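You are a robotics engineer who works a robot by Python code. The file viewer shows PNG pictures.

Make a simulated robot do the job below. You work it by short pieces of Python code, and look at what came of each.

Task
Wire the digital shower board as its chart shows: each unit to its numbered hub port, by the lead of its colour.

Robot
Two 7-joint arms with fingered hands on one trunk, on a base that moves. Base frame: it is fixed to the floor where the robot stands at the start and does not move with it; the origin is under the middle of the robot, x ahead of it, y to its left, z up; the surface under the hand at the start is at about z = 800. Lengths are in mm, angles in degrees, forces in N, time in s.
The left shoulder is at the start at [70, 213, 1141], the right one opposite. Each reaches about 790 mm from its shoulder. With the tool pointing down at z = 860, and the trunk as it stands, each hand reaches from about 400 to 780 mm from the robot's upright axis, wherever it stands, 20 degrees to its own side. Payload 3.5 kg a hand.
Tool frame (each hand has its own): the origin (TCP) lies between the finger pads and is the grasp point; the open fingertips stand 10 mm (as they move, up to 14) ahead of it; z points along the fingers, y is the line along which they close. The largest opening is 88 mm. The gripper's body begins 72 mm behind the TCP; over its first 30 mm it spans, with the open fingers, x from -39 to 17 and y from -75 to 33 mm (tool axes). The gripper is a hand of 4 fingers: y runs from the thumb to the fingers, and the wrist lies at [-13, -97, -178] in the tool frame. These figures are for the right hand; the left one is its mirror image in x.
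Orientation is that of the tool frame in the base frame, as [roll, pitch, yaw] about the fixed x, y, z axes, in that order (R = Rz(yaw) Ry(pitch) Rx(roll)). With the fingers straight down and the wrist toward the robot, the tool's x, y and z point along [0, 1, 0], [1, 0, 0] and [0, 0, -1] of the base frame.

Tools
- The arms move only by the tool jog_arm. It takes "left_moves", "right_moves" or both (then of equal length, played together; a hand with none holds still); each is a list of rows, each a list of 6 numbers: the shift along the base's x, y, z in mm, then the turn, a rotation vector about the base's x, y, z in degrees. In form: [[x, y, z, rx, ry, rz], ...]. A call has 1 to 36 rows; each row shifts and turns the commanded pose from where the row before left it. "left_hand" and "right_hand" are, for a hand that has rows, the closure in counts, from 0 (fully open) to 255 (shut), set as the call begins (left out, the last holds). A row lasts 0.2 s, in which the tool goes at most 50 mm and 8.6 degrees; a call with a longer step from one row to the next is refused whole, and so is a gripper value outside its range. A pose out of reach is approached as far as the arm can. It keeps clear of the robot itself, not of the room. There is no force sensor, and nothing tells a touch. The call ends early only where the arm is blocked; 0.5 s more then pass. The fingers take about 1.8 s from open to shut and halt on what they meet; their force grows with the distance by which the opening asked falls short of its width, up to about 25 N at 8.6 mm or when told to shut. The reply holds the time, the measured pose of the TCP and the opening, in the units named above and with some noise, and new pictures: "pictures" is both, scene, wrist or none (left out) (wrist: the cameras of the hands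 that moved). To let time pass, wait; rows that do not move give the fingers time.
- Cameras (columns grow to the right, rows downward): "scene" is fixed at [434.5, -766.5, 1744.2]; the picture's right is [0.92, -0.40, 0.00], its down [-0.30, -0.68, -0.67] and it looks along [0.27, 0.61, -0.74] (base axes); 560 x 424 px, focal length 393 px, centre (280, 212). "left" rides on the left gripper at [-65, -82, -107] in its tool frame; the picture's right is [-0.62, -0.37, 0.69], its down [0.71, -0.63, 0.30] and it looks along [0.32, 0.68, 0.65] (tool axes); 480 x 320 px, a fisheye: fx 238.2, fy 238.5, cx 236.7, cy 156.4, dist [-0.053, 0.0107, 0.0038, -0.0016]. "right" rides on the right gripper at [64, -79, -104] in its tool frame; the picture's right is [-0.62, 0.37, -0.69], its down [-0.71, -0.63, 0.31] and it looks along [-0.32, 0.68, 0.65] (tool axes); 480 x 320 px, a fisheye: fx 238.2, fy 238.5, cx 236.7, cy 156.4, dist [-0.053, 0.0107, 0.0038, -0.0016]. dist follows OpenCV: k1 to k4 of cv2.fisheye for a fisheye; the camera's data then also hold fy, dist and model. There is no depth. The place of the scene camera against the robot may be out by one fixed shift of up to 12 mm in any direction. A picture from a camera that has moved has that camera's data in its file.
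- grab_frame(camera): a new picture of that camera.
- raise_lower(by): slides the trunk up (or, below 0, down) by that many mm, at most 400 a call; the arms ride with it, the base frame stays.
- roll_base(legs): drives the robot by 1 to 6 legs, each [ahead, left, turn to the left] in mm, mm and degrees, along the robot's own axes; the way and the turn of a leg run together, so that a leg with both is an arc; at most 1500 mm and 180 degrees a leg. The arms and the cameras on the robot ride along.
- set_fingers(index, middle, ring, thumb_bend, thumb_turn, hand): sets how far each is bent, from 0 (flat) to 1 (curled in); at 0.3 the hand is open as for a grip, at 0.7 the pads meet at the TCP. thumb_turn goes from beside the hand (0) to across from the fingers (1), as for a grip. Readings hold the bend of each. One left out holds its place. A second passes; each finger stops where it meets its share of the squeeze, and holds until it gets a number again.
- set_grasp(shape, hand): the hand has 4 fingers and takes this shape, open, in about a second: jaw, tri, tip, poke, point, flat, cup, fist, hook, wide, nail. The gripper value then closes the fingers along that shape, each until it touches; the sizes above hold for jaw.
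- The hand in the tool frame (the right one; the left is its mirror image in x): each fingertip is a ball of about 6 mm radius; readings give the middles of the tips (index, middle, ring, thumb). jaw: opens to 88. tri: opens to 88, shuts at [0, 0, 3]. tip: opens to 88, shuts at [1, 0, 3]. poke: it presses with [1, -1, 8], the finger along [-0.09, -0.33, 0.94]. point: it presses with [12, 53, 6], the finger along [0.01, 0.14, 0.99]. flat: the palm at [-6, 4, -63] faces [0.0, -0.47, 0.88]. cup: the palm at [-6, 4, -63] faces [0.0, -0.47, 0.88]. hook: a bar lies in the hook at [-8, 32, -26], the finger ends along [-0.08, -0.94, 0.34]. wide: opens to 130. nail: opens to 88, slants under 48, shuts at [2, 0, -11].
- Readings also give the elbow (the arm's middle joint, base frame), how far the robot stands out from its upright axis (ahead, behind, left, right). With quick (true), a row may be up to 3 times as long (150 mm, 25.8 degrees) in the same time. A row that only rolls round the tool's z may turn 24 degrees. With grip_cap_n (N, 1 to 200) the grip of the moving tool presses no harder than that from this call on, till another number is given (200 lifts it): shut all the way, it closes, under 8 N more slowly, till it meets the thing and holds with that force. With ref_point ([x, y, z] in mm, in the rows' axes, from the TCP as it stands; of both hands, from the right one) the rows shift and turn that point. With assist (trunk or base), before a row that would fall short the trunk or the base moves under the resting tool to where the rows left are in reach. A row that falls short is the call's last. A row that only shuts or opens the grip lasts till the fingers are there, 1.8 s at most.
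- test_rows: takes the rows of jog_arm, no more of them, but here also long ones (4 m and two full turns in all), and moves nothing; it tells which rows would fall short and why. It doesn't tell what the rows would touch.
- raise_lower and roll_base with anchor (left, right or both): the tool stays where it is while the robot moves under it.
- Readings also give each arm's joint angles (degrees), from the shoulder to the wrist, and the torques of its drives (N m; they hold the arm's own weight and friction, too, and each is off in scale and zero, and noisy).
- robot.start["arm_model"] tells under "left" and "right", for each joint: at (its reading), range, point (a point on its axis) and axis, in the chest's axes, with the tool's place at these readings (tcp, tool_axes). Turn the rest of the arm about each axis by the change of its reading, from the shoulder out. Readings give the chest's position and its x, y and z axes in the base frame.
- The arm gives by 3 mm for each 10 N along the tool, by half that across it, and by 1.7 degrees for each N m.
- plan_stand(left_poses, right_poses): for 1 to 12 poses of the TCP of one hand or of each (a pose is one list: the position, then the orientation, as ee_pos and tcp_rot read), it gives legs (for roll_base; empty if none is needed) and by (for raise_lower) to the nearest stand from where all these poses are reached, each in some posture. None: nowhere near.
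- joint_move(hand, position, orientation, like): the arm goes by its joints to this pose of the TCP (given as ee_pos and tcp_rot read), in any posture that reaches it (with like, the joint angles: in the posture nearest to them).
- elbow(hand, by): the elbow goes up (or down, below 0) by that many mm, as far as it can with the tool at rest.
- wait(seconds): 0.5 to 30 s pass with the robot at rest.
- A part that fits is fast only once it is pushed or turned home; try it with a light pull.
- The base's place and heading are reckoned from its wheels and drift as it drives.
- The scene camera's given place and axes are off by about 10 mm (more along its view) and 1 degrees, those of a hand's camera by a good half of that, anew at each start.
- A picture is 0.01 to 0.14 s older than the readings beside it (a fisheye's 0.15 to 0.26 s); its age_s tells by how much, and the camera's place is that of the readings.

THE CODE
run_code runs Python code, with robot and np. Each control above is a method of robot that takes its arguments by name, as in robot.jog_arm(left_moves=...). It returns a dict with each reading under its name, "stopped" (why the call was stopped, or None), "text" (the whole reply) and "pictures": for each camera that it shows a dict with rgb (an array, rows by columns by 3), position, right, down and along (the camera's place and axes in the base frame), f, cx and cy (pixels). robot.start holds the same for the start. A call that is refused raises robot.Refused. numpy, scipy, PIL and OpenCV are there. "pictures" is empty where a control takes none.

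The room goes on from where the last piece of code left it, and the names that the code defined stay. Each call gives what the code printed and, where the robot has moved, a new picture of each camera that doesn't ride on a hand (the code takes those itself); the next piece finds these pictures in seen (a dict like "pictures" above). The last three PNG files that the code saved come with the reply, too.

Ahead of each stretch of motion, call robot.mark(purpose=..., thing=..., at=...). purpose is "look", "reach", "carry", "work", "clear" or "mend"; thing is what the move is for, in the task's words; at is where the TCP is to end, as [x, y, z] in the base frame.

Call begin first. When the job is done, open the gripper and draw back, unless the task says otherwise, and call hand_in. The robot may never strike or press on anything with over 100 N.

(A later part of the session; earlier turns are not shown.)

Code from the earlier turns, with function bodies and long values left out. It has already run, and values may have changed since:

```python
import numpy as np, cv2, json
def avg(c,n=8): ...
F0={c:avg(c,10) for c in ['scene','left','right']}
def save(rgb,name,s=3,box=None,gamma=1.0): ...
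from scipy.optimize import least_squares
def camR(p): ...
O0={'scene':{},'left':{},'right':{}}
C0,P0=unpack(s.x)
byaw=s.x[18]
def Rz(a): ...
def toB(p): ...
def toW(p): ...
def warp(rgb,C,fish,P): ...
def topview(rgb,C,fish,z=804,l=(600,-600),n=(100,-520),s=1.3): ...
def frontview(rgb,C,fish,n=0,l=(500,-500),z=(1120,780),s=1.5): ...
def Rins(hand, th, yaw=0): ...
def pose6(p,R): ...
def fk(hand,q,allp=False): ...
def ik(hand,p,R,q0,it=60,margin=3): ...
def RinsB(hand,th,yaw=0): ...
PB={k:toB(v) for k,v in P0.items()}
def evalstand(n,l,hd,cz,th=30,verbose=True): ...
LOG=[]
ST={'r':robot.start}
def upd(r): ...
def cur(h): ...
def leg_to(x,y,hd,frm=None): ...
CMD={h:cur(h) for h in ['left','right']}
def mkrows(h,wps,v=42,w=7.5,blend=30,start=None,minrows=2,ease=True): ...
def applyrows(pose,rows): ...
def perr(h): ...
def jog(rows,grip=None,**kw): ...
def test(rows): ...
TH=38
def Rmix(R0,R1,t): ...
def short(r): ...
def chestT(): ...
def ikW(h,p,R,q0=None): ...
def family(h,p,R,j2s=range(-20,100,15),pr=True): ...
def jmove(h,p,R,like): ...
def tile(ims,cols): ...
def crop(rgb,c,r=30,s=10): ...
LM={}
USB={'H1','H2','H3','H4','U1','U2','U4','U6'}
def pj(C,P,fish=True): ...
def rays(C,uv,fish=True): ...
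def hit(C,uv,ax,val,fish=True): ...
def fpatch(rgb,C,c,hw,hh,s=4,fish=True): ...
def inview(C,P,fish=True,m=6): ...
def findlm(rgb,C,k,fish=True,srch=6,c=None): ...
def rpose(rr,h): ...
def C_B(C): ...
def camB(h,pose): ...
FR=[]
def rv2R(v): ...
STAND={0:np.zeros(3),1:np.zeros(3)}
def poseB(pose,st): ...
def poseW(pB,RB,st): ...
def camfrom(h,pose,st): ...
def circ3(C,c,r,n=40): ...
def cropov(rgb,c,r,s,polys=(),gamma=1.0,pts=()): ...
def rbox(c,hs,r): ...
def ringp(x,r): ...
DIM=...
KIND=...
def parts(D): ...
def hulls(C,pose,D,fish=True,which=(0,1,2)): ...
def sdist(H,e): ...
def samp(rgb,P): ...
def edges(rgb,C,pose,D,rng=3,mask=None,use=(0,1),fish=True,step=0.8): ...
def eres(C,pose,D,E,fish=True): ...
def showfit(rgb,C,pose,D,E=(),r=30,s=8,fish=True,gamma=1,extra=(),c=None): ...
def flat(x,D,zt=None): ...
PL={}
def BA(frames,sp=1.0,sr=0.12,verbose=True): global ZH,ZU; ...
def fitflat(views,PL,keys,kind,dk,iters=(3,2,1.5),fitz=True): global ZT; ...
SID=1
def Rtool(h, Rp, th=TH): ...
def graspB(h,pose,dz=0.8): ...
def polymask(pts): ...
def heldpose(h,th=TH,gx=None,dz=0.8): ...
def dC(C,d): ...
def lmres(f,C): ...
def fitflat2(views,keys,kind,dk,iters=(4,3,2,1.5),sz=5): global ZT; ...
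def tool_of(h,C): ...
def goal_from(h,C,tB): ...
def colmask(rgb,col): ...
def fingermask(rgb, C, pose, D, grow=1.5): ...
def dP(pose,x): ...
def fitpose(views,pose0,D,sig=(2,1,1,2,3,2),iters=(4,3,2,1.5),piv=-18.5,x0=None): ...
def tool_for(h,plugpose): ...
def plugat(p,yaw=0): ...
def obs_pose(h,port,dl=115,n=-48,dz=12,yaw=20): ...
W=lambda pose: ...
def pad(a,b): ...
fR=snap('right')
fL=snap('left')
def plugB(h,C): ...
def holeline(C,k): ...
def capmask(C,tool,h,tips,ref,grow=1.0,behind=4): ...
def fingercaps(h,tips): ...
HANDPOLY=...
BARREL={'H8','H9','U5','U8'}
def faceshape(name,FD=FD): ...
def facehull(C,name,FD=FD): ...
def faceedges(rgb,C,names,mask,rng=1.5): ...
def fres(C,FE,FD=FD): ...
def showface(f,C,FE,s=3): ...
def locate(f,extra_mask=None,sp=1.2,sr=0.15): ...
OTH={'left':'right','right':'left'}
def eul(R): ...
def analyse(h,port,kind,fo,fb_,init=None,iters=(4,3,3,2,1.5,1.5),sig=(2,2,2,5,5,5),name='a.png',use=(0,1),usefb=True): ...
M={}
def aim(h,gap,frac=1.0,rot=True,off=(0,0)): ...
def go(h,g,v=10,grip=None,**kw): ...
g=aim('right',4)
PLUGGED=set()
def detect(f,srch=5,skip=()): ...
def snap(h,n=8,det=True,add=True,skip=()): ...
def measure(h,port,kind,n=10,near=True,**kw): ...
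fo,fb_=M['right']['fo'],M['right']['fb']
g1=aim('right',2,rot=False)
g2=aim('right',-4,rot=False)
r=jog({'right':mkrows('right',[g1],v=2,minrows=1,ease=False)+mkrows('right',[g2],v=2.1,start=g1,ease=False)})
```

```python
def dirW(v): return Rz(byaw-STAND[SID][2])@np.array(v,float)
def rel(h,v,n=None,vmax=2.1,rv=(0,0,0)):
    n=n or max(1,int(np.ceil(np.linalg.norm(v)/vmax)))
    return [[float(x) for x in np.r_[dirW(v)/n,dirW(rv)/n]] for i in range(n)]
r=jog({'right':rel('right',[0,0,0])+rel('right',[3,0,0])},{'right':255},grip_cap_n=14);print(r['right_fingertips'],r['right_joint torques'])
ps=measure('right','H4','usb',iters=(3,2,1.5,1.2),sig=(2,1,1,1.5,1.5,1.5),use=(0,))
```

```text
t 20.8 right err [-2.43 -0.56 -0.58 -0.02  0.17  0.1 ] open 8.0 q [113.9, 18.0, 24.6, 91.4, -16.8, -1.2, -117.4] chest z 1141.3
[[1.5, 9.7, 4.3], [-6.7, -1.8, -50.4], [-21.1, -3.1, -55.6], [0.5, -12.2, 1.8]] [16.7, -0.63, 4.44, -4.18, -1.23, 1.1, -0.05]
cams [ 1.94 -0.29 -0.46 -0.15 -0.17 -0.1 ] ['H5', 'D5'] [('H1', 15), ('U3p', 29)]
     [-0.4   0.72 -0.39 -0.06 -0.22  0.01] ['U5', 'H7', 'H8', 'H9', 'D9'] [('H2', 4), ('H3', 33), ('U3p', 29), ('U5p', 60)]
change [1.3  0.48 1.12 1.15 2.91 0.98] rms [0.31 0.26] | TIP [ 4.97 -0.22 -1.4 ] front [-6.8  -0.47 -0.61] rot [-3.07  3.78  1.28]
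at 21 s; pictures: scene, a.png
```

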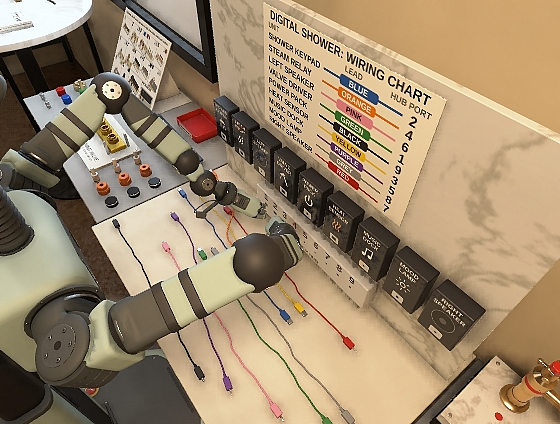

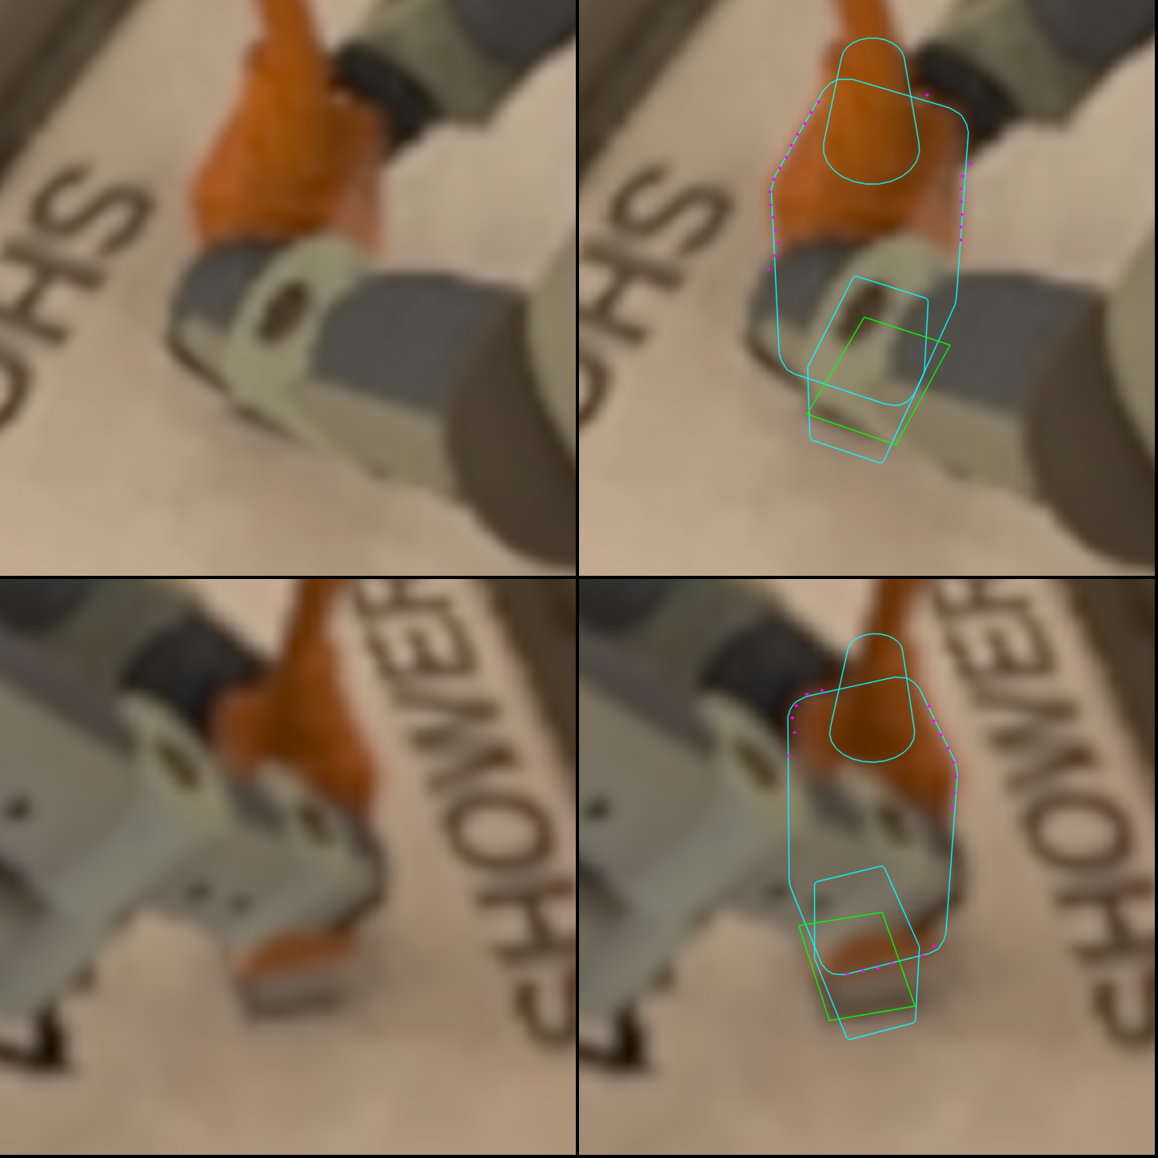

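```python
def force(h,t0,t1=None):
    t1=ST['r'][h+'_joint torques'] if t1 is None else t1
    P,R,pts,axs=fk(h,ST['r'][h+'_joint angles'],True);J=np.cross(axs,P-pts)/1000
    w=1/np.array([1,.6,.4,.4,.15,.12,.1])
    F=np.linalg.lstsq(J*w[:,None],(np.array(t1)-t0)*w,rcond=None)[0];return Rz(-byaw)@chestT()[1]@F
for L in LOG[-5:]: print(L['t'],L['right_joint torques'],force('right',LOG[-3]['right_joint torques'],L['right_joint torques']))
T0=np.array(LOG[-3]['right_joint torques'])
r=jog({'right':rel('right',[8,0,0])});print(r['right_fingertips'],force('right',T0))
ps=measure('right','H4','usb',iters=(4,3,2,1.5,1.2),sig=(2,1,1,1.5,1.5,1.5),use=(0,))
```

```text
12.7 [12.61, -0.08, 1.89, -1.06, 0.28, -0.25, 0.09] [-1.57 -2.   -4.58]
16.7 [14.18, -0.06, 3.89, -2.25, -0.98, 0.37, 0.05] [ 0.99  0.57 -1.08]
18.0 [14.76, -0.41, 3.58, -2.6, -1.1, 0.21, 0.01] [0. 0. 0.]
19.4 [14.65, -0.33, 4.14, -3.16, -1.07, 0.6, -0.04] [ 3.15  1.48 -1.64]
20.8 [16.7, -0.63, 4.44, -4.18, -1.23, 1.1, -0.05] [ 5.7   1.91 -1.07]
t 21.9 right err [-7.55 -0.38 -1.18 -0.11  0.45  0.4 ] open 8.7 q [113.3, 17.6, 24.7, 89.6, -16.9, -2.6, -116.9] chest z 1142.0
[[0.2, 9.0, 4.1], [-6.7, -1.8, -50.4], [-21.1, -3.1, -55.6], [2.2, -12.2, 2.2]] [12.68  1.82 -2.4 ]
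cams [ 1.69 -1.06  0.22 -0.09 -0.23 -0.09] ['U3', 'H5', 'D5'] [('H1', 21), ('H2', 3), ('U3p', 32)]
     [ 0.17  1.85 -1.02 -0.07 -0.25  0.01] ['U5', 'H6', 'H7', 'H8', 'D8', 'H9', 'D9'] [('H2', 4), ('H3', 34), ('U3p', 30), ('U5p', 57)]
change [-0.82 -0.23  0.27  2.57  0.01 -0.45] rms [0.25 0.26] | TIP [ 6.96 -0.02 -1.1 ] front [-4.81 -0.23 -0.27] rot [-0.5   4.04  1.06]
at 22 s; pictures: scene, a.png
```

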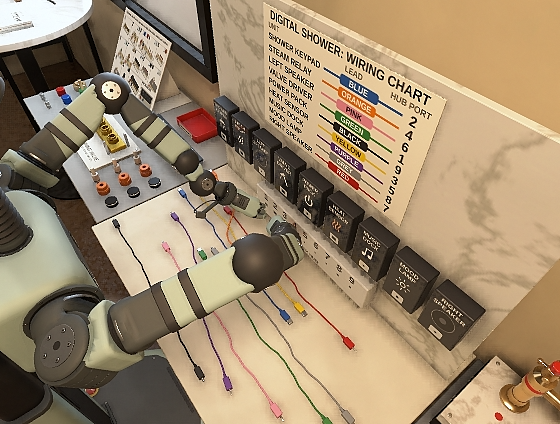

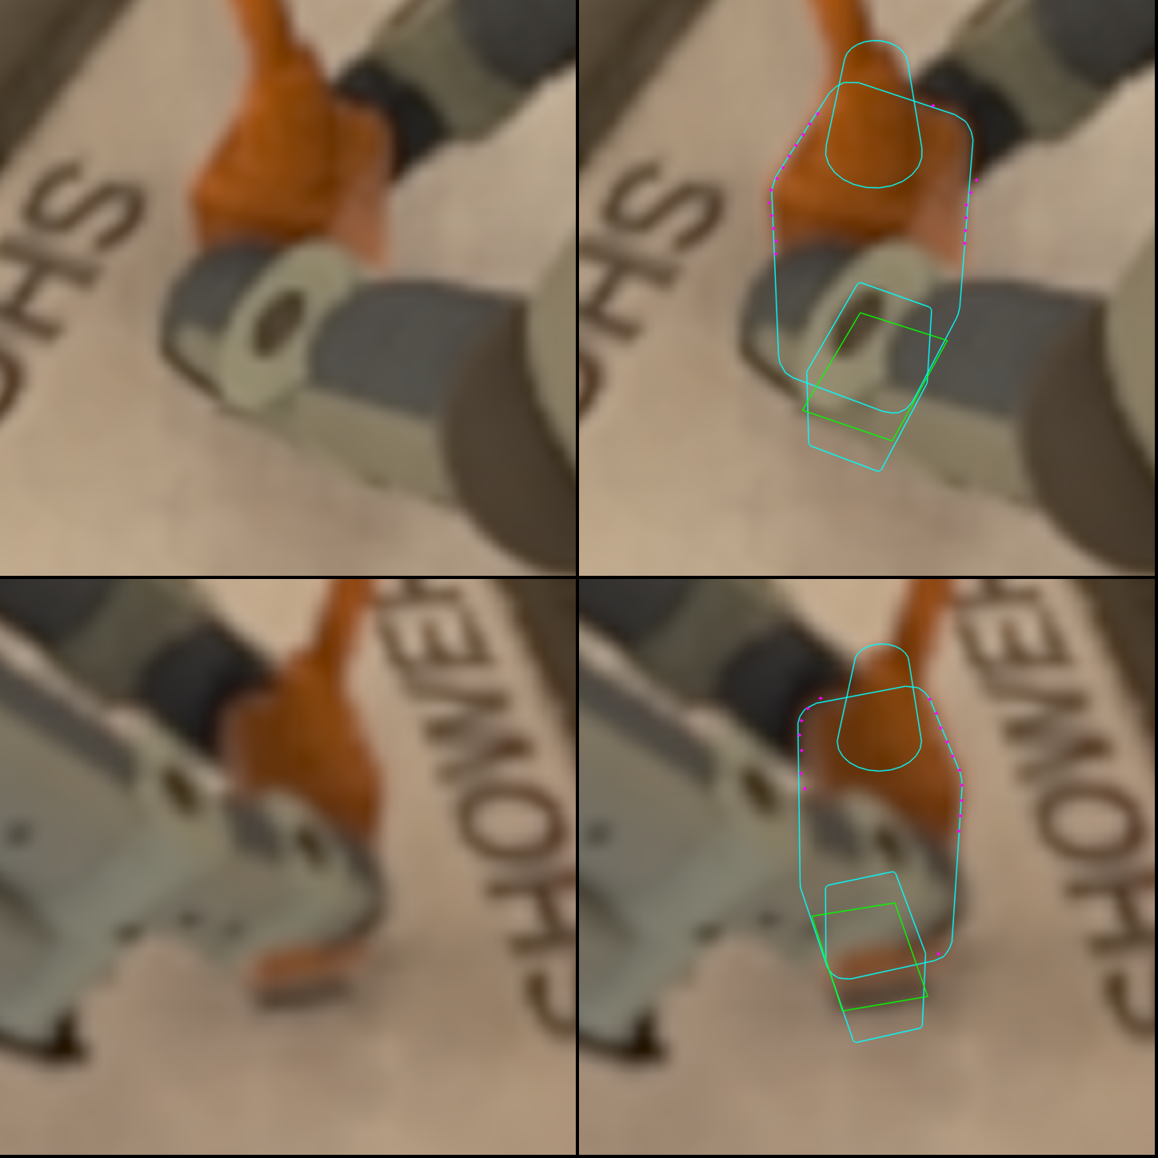

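```python
r=jog({'right':rel('right',[1,0,-1.6],n=2)});print(r['right_fingertips'],force('right',T0))
ps=measure('right','H4','usb',iters=(4,3,2,1.5,1.2),sig=(2,1,1,1.5,2.5,1.5),use=(0,))
```

```text
t 22.8 right err [-4.92 -0.09 -0.38 -0.11  0.45  0.3 ] open 8.7 q [112.9, 17.4, 24.7, 88.9, -17.0, -2.8, -116.8] chest z 1142.0
[[0.2, 9.0, 4.1], [-6.7, -1.8, -50.4], [-21.1, -3.1, -55.6], [2.2, -12.2, 2.2]] [ 9.69 -0.25 -0.53]
cams [ 0.78 -0.08 -0.26 -0.1  -0.27 -0.06] ['U3', 'H5', 'D5'] [('H1', 22), ('H2', 3), ('U3p', 40)]
     [-0.52  1.82 -0.52 -0.05 -0.26 -0.02] ['U5', 'H6', 'H7', 'H8', 'D8', 'H9', 'D9'] [('H2', 4), ('H3', 34), ('U3p', 30), ('U5p', 60)]
change [ 0.12  0.03 -0.09  0.82 -2.97 -0.88] rms [0.26 0.4 ] | TIP [ 9.86  0.2  -0.89] front [-1.94  0.18 -0.68] rot [0.3  1.04 0.09]
at 23 s; pictures: scene, a.png
```

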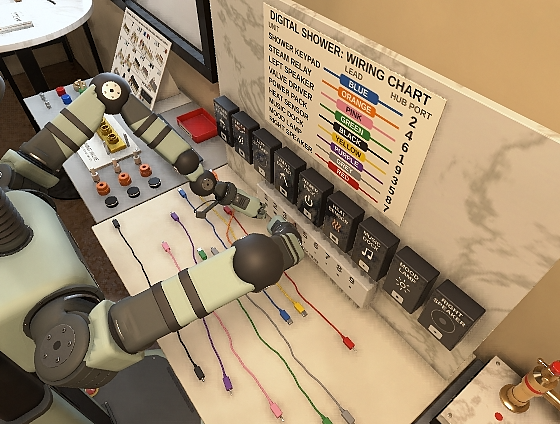

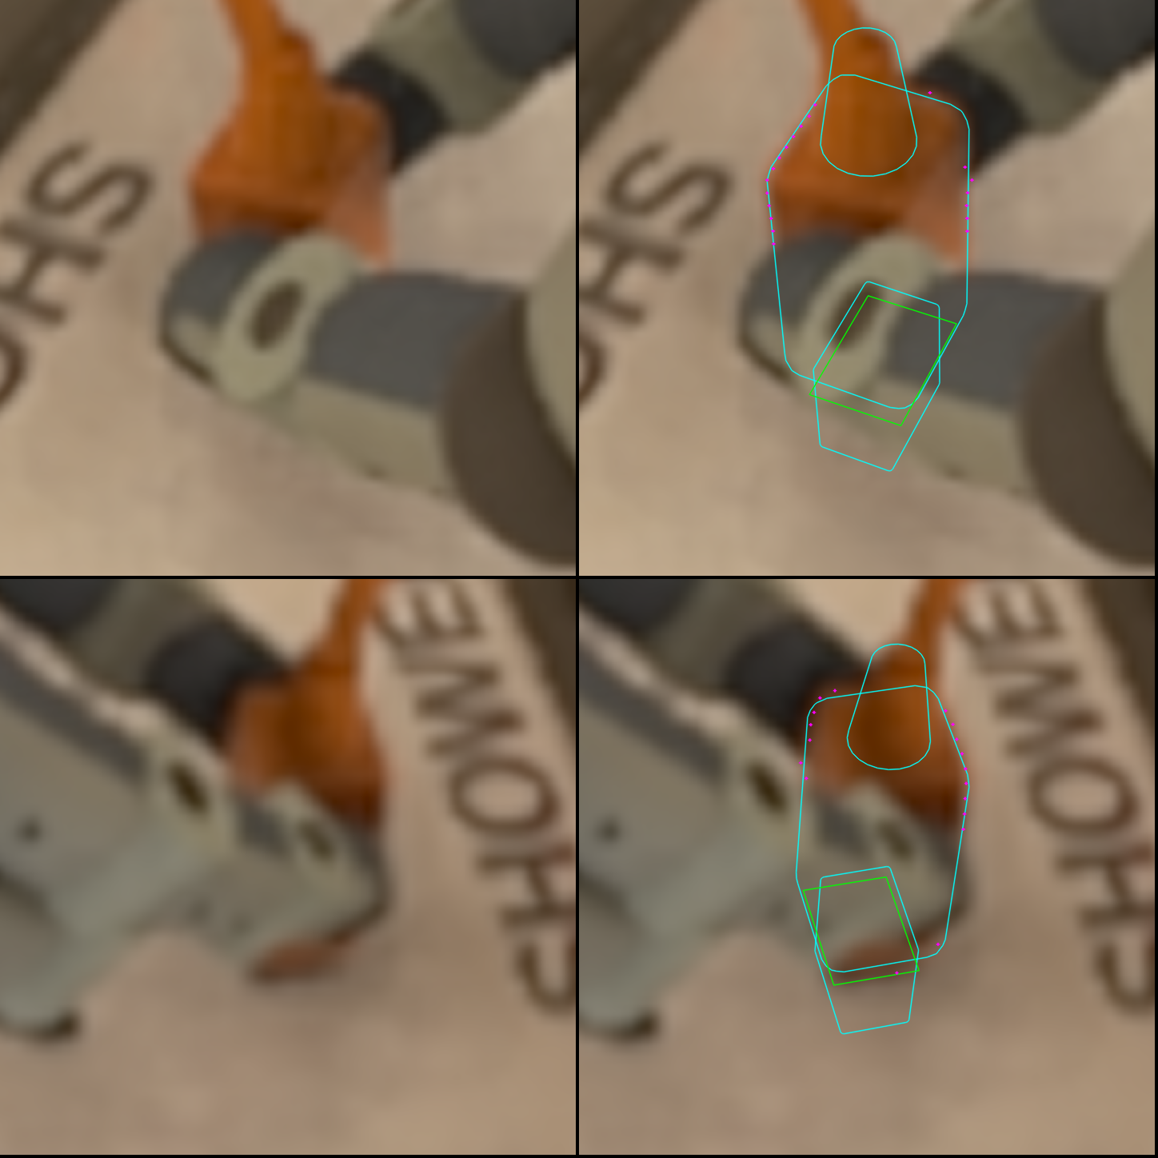

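```python
r=jog({'right':rel('right',[4.5,0,0],n=2)});print(r['right_fingertips'],force('right',T0))
ps=measure('right','H4','usb',iters=(3,2,1.5,1.2),sig=(2,1,1,1.5,2.5,1.5),use=(0,))
```

```text
t 23.5 right err [-8.42 -0.46 -0.78  0.05  0.72  0.29] open 8.8 q [112.5, 17.2, 24.8, 87.7, -17.0, -3.7, -116.5] chest z 1141.4
[[0.2, 9.0, 4.1], [-6.7, -1.8, -50.4], [-21.1, -3.1, -55.6], [2.2, -12.2, 2.2]] [13.8   0.36 -0.78]
cams [ 2.13 -0.66 -0.02 -0.35 -0.46 -0.09] ['H1', 'U3', 'H5', 'D5'] [('H1', 22), ('H2', 8), ('U3p', 49)]
     [-0.06  1.98 -0.89 -0.01 -0.17  0.04] ['U5', 'H6', 'H7', 'H8', 'D8', 'H9', 'D9'] [('H2', 6), ('H3', 34), ('U3p', 30), ('U5p', 61)]
change [-0.06 -0.06  0.25  0.59  0.63 -0.17] rms [0.26 0.23] | TIP [12.16 -0.16 -1.15] front [ 0.36 -0.14 -0.8 ] rot [ 0.85  1.7  -0.13]
at 24 s; pictures: scene, a.png
```

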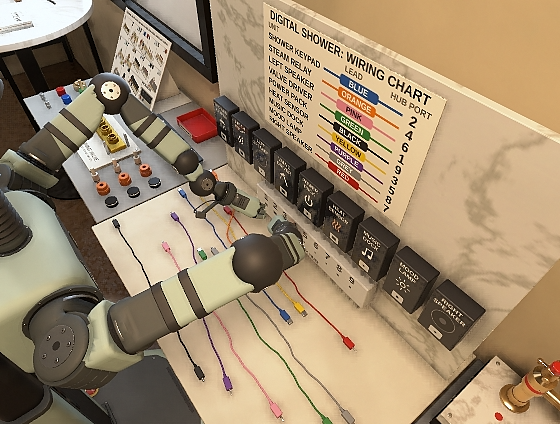

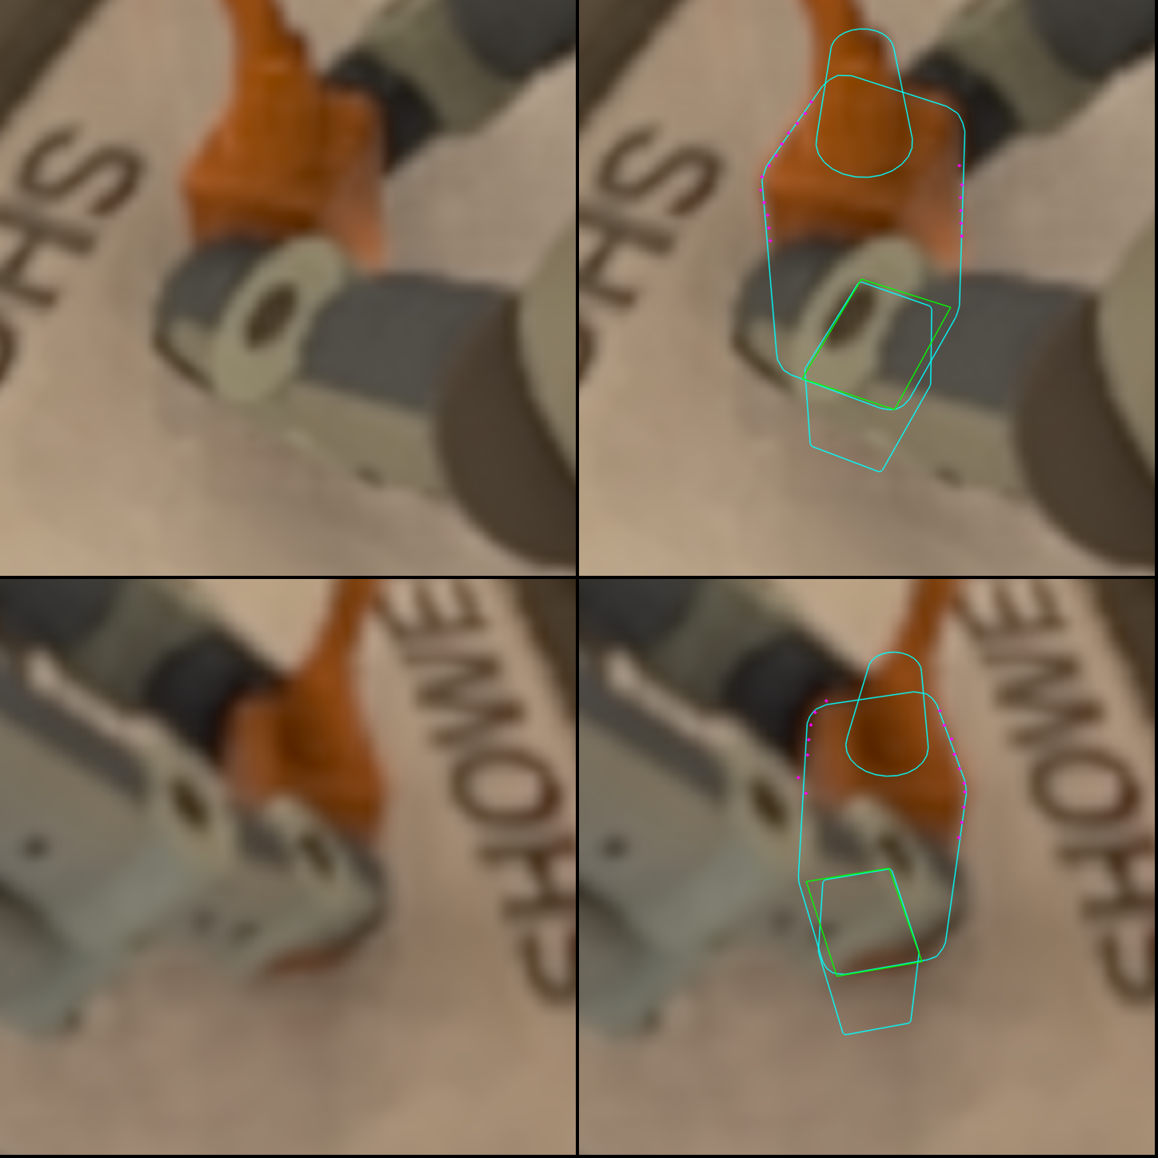

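```python
robot.mark(purpose='work',thing='light pull on the orange plug in hub port 4',at=[float(v) for v in cur('right')[0]])
r=jog({'right':rel('right',[-9.8,0,0],n=3)});print(r['right_fingertips'],force('right',T0))
ps=measure('right','H4','usb',iters=(3,2,1.5,1.2),sig=(2,1,1,1.5,2.5,1.5),use=(0,))
```

```text
t 24.4 right err [ 0.65 -0.85 -0.28 -0.02  0.17 -0.  ] open 8.7 q [113.3, 17.6, 24.4, 89.8, -17.2, -1.9, -117.1] chest z 1141.5
[[0.2, 9.0, 4.1], [-6.7, -1.8, -50.4], [-21.1, -3.1, -55.6], [0.1, -12.1, 2.3]] [ 2.55 -1.48  0.17]
cams [ 1.35  1.38 -0.34 -0.17 -0.17 -0.03] ['U3', 'H5', 'D5'] [('H1', 21), ('H2', 8), ('U3p', 44)]
     [ 0.61 -0.09 -0.54 -0.03 -0.32 -0.09] ['U5', 'H6', 'H7', 'H8', 'D8', 'H9', 'D9'] [('H3', 33), ('U3p', 28), ('U5p', 60)]
change [ 1.91  0.56 -0.08 -0.86  1.46  1.84] rms [0.25 0.36] | TIP [12.24  0.95 -1.74] front [ 0.46  0.64 -1.14] rot [0.03 2.92 1.5 ]
at 24 s; pictures: scene, a.png
```

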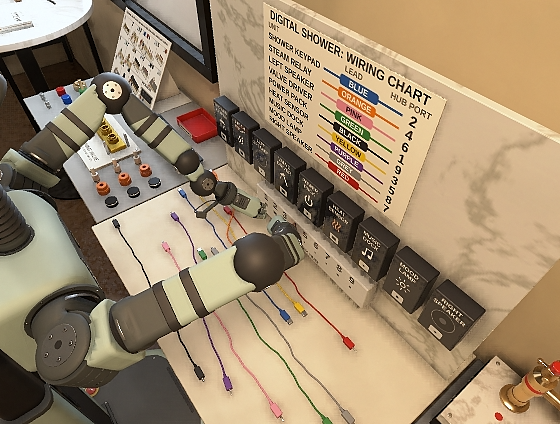

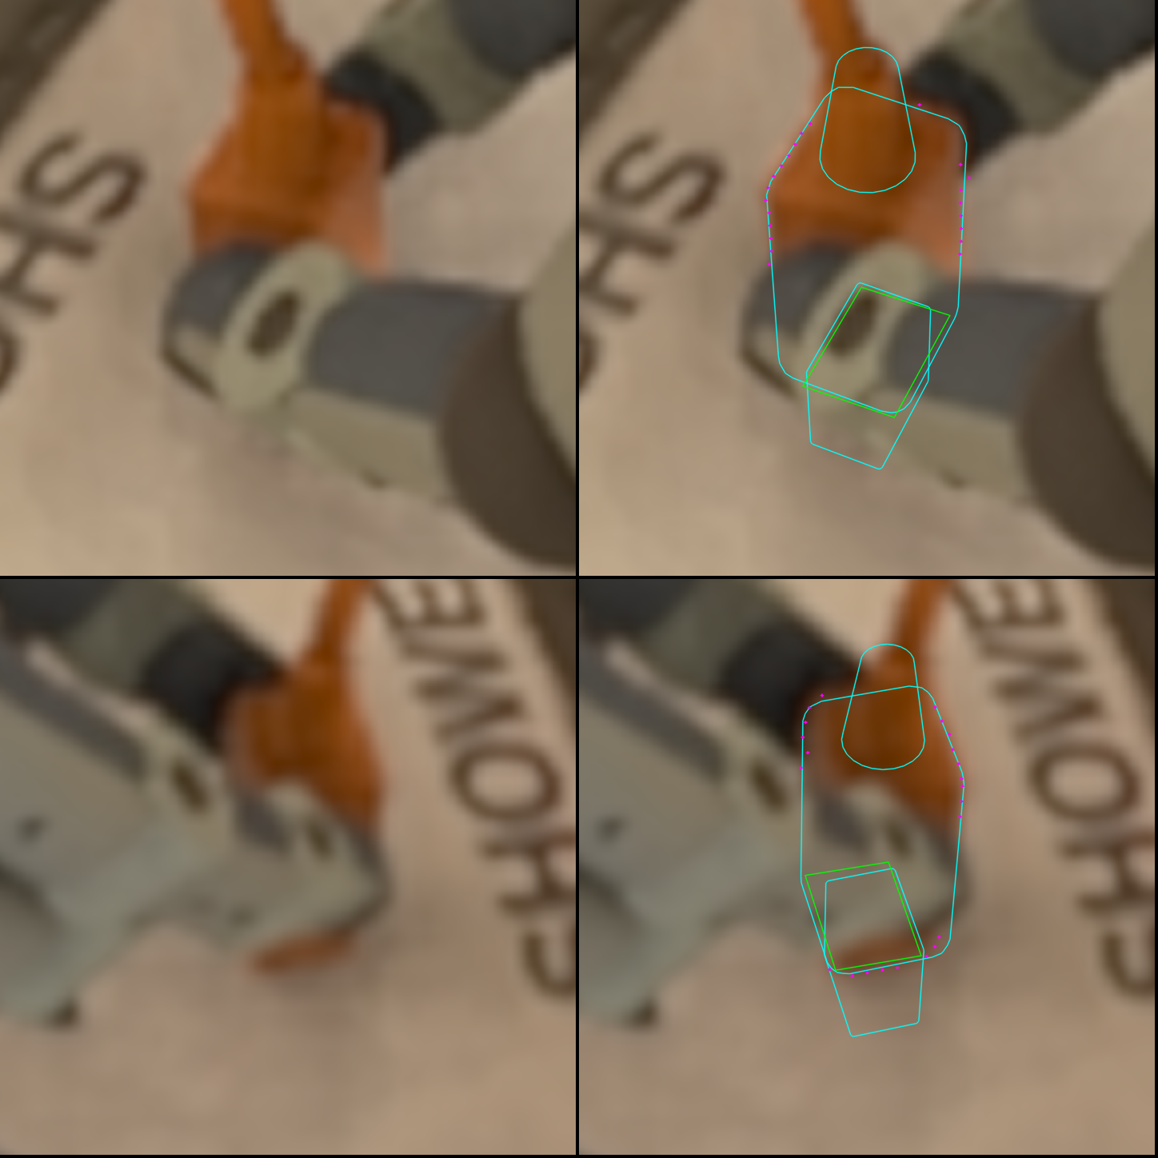

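```python
r=jog({'right':rel('right',[-2.5,0,0],n=2)});print(r['right_fingertips'],force('right',T0))
ps=measure('right','H4','usb',iters=(3,2,1.5,1.2),sig=(2,1,1,1.5,2.5,1.5),use=(0,))
```

```text
t 25.1 right err [ 1.89  0.68 -0.48  0.12  0.   -0.14] open 8.9 q [113.6, 17.6, 24.4, 90.3, -17.1, -1.5, -117.1] chest z 1141.5
[[0.2, 9.0, 4.1], [-6.7, -1.8, -50.4], [-21.1, -3.1, -55.6], [0.1, -12.1, 2.3]] [ 0.35 -0.49  1.13]
cams [ 1.69 -0.29 -0.   -0.26 -0.21 -0.03] ['U3', 'H5', 'D5'] [('H1', 20), ('H2', 8), ('U3p', 41)]
     [ 0.95  0.22 -0.67 -0.05 -0.31 -0.09] ['U5', 'H6', 'H7', 'H8', 'D8', 'H9', 'D9'] [('H3', 34), ('U3p', 28), ('U5p', 60)]
change [ 0.5   0.01  0.14 -1.39  0.17  0.17] rms [0.21 0.36] | TIP [12.14  0.54 -1.44] front [ 0.36  0.23 -0.85] rot [-1.36  2.84  1.58]
at 25 s; pictures: scene, a.png
```

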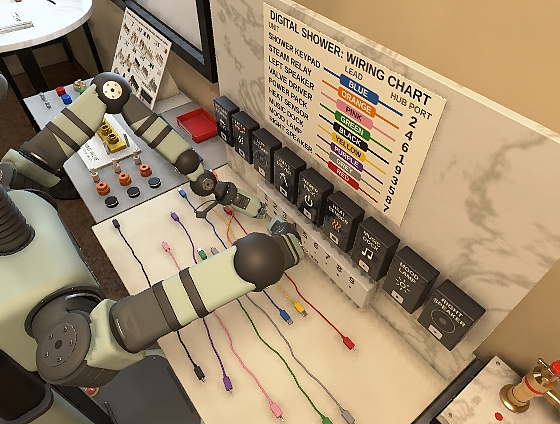

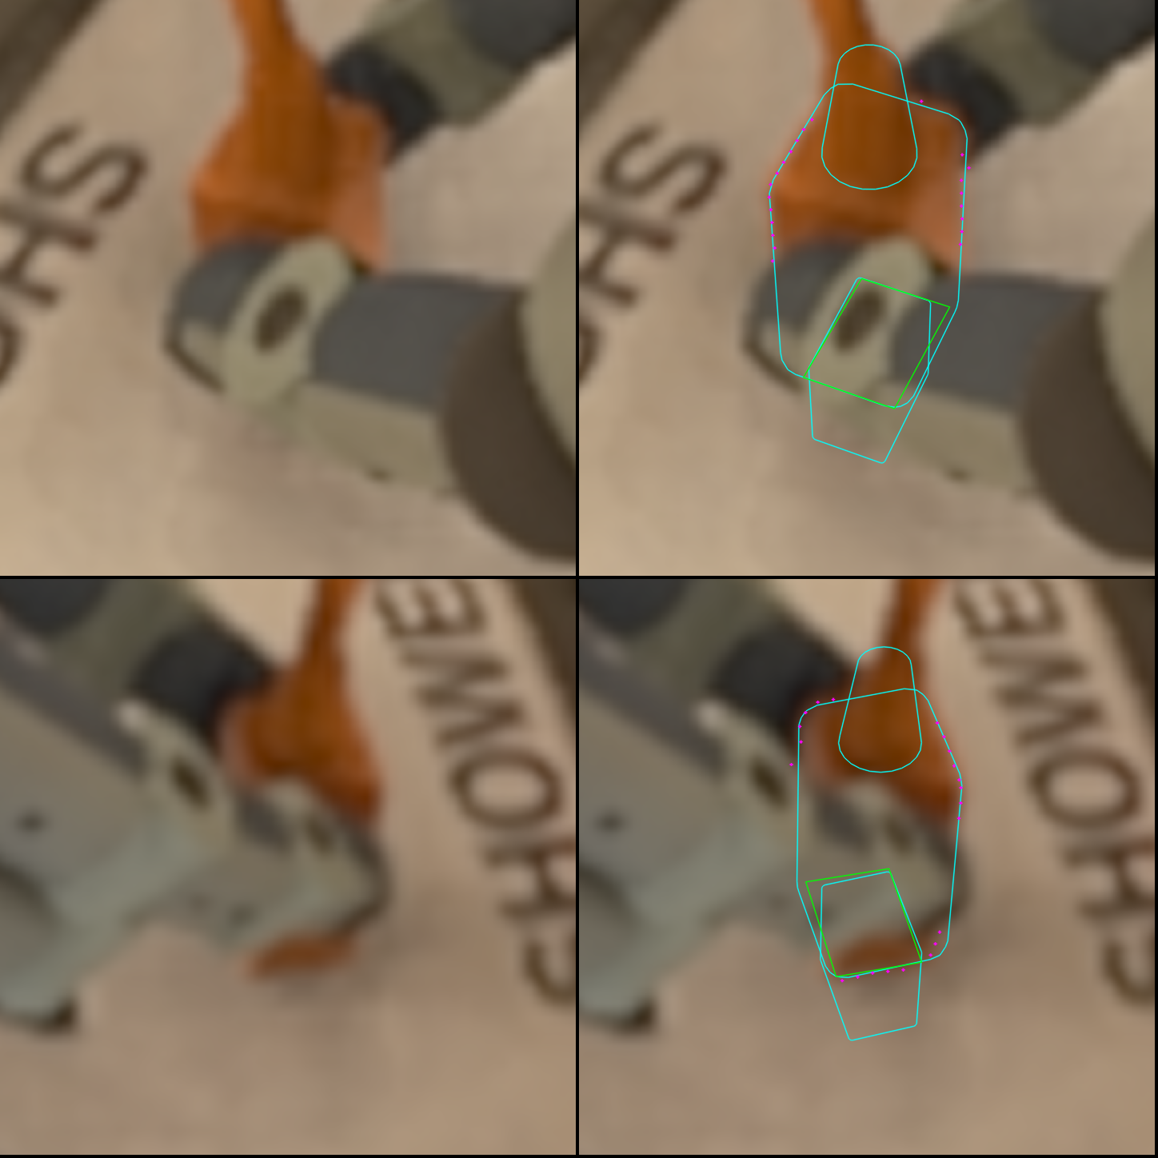

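```python
PLUGGED.add('H4')
for kd in ('jack','barrel'): DIM[kd].update({a:DIM['usb'][a] for a in('L','W','T','r','cl','c0','c1')})
FR[:]=[f for f in FR if f['obs'] or True]
for f in FR[6:]:
    f['C']=camfrom(f['h'],f['pose'],f['st']);detect(f,4,('H4',))
BA(FR[:10],verbose=5)
def fitlying(k,fs,iters=(3,2,1.5),use=(0,),sig=(5,5,6),zfree=False):
    D=DIM[KIND[k[:-1]]];x0=np.r_[PL[k][:3],0];x=x0.copy()
    def mk(x):
        p,R=flat(x,D);return p+[0,0,x[3]],R
    for rng in iters:
        Es=[edges(f['rgb'],f['C'],mk(x),D,rng,f.get('mask'),use) for f in fs]
        s=least_squares(lambda x:np.concatenate([eres(f['C'],mk(x),D,E)/.4 for f,E in zip(fs,Es)]+[(x-x0)/np.r_[sig,1.0 if zfree else .01]]),x,loss='cauchy',f_scale=1.5,max_nfev=20);x=s.x
    PL[k]=x[:3].copy();return mk(x),Es
ims=[]
for k in PB:
    if k[0] in 'HU' or k in('orangeR','yellowR','blueR'): continue
    sg=1 if k[-1]=='L' else -1
    PL[k]=np.array([PB[k][0],PB[k][1]+sg*14,sg*90-(8 if k=='purpleR' else 0)])
    D=DIM[KIND[k[:-1]]];c=flat(PL[k],D)[0]
    fs=[f for f in FR[:4] if inview(f['C'],c,m=10) and not HANDPOLY[f['h']][int(pj(f['C'],c)[1]),int(pj(f['C'],c)[0])]]
    if not fs: print(k,'none');continue
    ps,Es=fitlying(k,fs);print(k,PL[k],len(fs))
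    ims.append(showfit(fs[-1]['rgb'],fs[-1]['C'],ps,D,Es[-1],r=18,s=8))
save(tile(ims,5),'a.png',1)
def topB(f,z=803,l=(480,-480),n=(50,-460),s=1.5,fish=True):
    L,N=np.meshgrid(l[0]-(np.arange(int((l[0]-l[1])*s))+.5)/s,n[0]-(np.arange(int((n[0]-n[1])*s))+.5)/s)
    im=np.ascontiguousarray(np.clip(warp(f['rgb'],f['C'],fish,np.stack([N,L,0*L+z],-1)),0,255).astype(np.uint8))
    for v in range(-500,501,100):
        if l[1]<v<l[0]: cv2.line(im,(int((l[0]-v)*s),0),(int((l[0]-v)*s),10),(255,255,255),1);cv2.putText(im,str(v),(int((l[0]-v)*s)-15,24),0,.45,(0,255,0),1)
        if n[1]<v<n[0]: cv2.line(im,(0,int((n[0]-v)*s)),(10,int((n[0]-v)*s)),(255,255,255),1);cv2.putText(im,str(v),(12,int((n[0]-v)*s)+4),0,.45,(0,255,0),1)
    return im
# scene camera against the refined board
fs_={'rgb':F0['scene']['rgb'],'C':C_B(C0['scene'])}
pts=[(LM[k],O0['scene'][k]) for k in LM if k[0]!='D']+[(flat(PL[k],DIM['usb'])[0]+Rz(PL[k][2])@[-14,0,0],O0['scene'][k]) for k in O0['scene'] if k in PL]
s=least_squares(lambda d:(pj(dC(fs_['C'],d),np.array([p for p,u in pts]),False)-np.array([u for p,u in pts])).ravel(),np.zeros(6),loss='cauchy',f_scale=.5);CS=dC(fs_['C'],s.x);print(s.x,np.sqrt(np.mean(s.fun**2)))
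def scene(n=3): return dict(rgb=avg('scene',n)['rgb'],C=CS)
save(np.vstack([topB(scene(),fish=False),topB(M['right']['fb'],n=(50,-250))]),'b.png',1)
```

```text
HE
[[ -3.89   7.08  -1.51   0.04   0.09  -0.49]
 [  8.42  -8.63 -14.1    0.31   0.15   0.08]]
sd
[[0.69 0.54 0.82 0.11 0.09 0.15]
 [0.6  0.55 0.71 0.12 0.08 0.15]]
stands {0: array([ 1.09, -1.46,  0.15]), 1: array([ 3.82, -8.23,  0.2 ])} ZH,ZU,nU [870.69 988.9   -0.32] [0.61 0.61 0.22]
5 right 1 rms 0.0 d [ 0.07  0.18  0.11  0.   -0.    0.  ]
6 right 2 rms 0.02 d [-0.11 -0.27 -0.42  0.01  0.01 -0.  ]
7 left 3 rms 0.03 d [-0.46  0.05  0.36  0.01 -0.02 -0.02]
8 right 2 rms 0.1 d [ 0.51 -0.96  0.65 -0.02 -0.01 -0.  ]
9 left 5 rms 0.07 d [-0.2   0.16  0.24  0.01 -0.03 -0.01]
blackL none
blackR [-406.89 -124.52  -92.13] 1
blueL [-158.51  447.81   90.17] 2
greenL [-229.99  190.42   86.68] 3
greyL [-197.09  176.74   89.64] 3
greyR [-196.98 -403.83  -90.51] 1
orangeL [-55.41 389.01  90.79] 3
pinkL [-301.51  280.64   90.34] 2
pinkR [-314.57 -296.09  -95.46] 2
purpleL [-227.32  371.21   90.87] 2
purpleR [-369.76 -185.19 -102.85] 2
redL [-79.49 295.39  90.28] 3
redR [ -78.42 -282.94  -89.22] 3
yellowL [-115.73  442.45   88.21] 2
greenR [-240.42 -388.98  -92.02] 1
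[-3.74  3.58  6.54 -0.26 -0.14 -0.07] 0.2717979911523342
at 25 s; pictures: a.png, b.png
```

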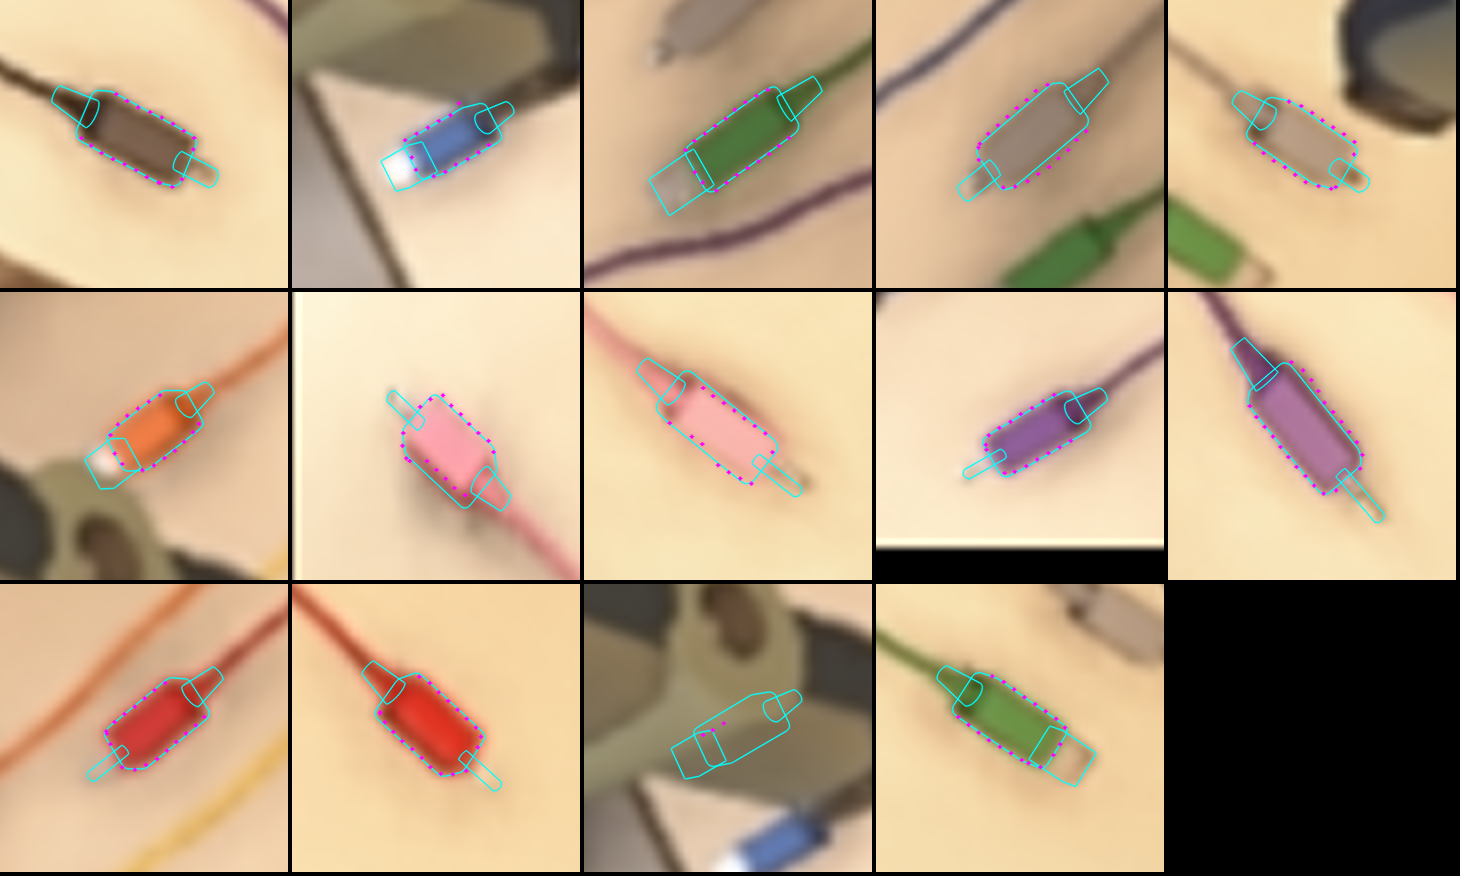

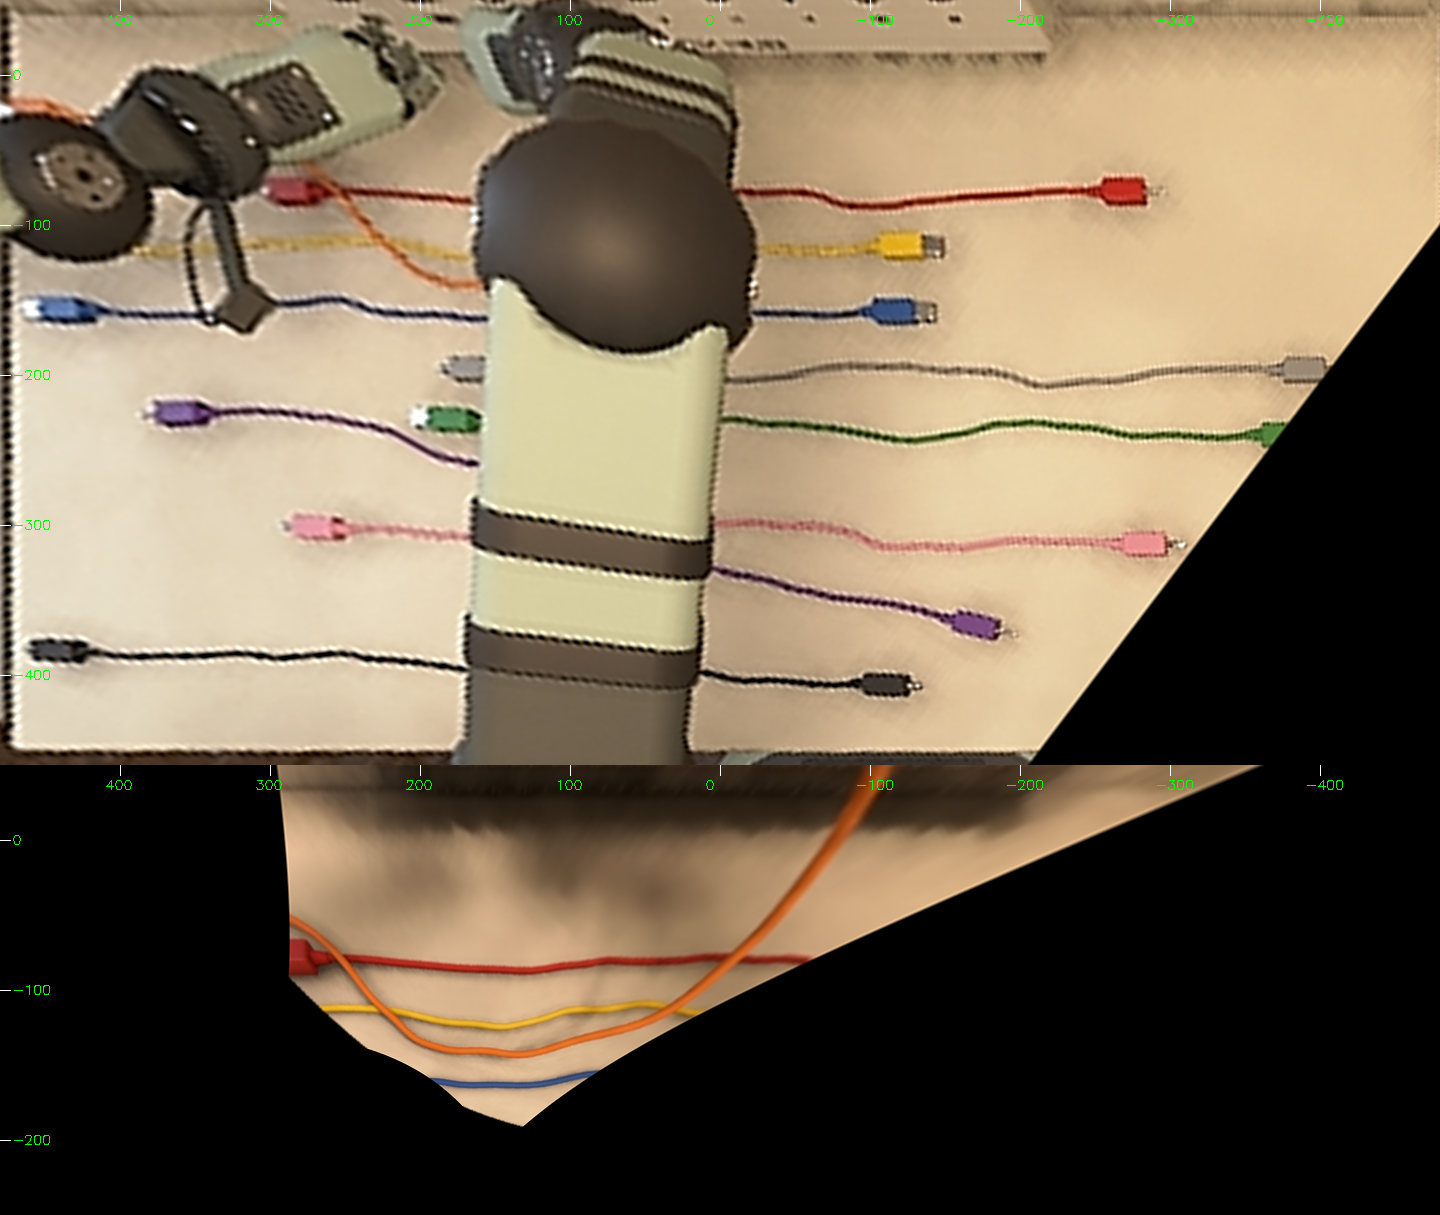

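```python
W=lambda pose:poseW(pose[0],pose[1],SID)
def cmdB(h): return poseB(CMD[h],SID)
def sh(pose,v): return pose[0]+np.array(v,float),pose[1]
def lying(k): return flat(PL[k],DIM[KIND[k[:-1]]])
Z6=[0.]*6
def both(rL,rR,dL=0,dR=0):
    a,b=pad([Z6]*dL+rL,[Z6]*dR+rR);return {'left':a,'right':b}
def test(rows):
    r=robot.test_rows(**{h+'_moves':v for h,v in rows.items()})
    t=[l[:260] for l in r['text'].split('\n') if 'fingertips' not in l];print(len(list(rows.values())[0]),'rows:',t);return not any('short' in l for l in t)
gR=graspB('right',lying('redR'),0.3);gL=graspB('left',lying('redL'),0.3)
cR=cmdB('right');cL=cmdB('left')
rR=mkrows('right',[W(sh(cR,[-14,0,32])),W((np.array([-100,-90,920.]),RinsB('right',TH,-45))),W(sh(gR,[-8,10,65])),W(sh(gR,[0,0,22]))],v=36,blend=20)
rL=mkrows('left',[W((np.array([-85,230,905.]),RinsB('left',TH,60))),W(sh(gL,[-3,-5,58])),W(sh(gL,[0,0,22]))],v=28,blend=20)
rows=both(rL,rR,0,2);ok=test(rows)
```

```text
19 rows: ['every row is in reach']
at 25 s; pictures: scene
```

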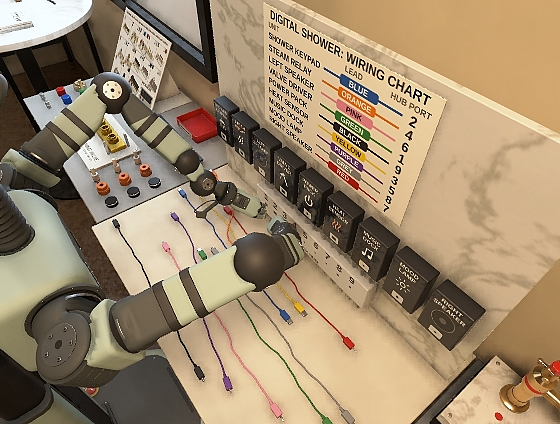

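```python
def release(h,v=(-14,0,34),op=178):
    g=W(sh(cmdB(h),v));robot.mark(purpose='clear',thing='plug just seated',at=[float(x) for x in g[0]])
    return jog({h:[Z6,Z6]+mkrows(h,[g],v=20)},{h:op})
def seated(port,kind,fs,name='a.png',use=(0,),dims=None):
    D=DIM[kind];p0=(LM[port].copy(),np.eye(3))
    for f in fs: locate(f)
    ps,Es,x,sd=fitpose([(f['rgb'],f['C'],HANDPOLY[f['h']],use) for f in fs],p0,D,sig=(3,.3,.3,2 if kind=='usb' else 20,1.5,1.5),iters=(3,2,1.5),piv=3)
    print(port,'front',ps[0]-LM[port],'rot',eul(ps[1]))
    ims=[]
    for f,E in zip(fs,Es):
        c=pj(f['C'],ps[0]+[-12,0,0]);ims+=[cropov(f['rgb'],c,32,9,gamma=.7),showfit(f['rgb'],f['C'],ps,D,E,r=32,s=9,gamma=.7,c=c)]
    if name: save(tile(ims,2),name,1)
    return ps
r=release('right');print(r['right_fingertips'])
fo=snap('right');fb_=snap('left')
ps=seated('H4','usb',[fo,fb_])
```

```text
t 27.6 right err [-0.73 -0.7  -0.08 -0.1  -0.07  0.07] open 27.3 q [120.4, 19.0, 23.8, 97.1, -15.7, -0.8, -115.8] chest z 1141.6
[[0.3, 20.7, 4.1], [-7.5, -2.5, -39.8], [-20.6, -5.9, -46.4], [-0.1, -20.0, 2.0]]
H4 front [ 0.66  0.07 -0.26] rot [0.79 1.22 1.13]
at 28 s; pictures: scene, a.png
```

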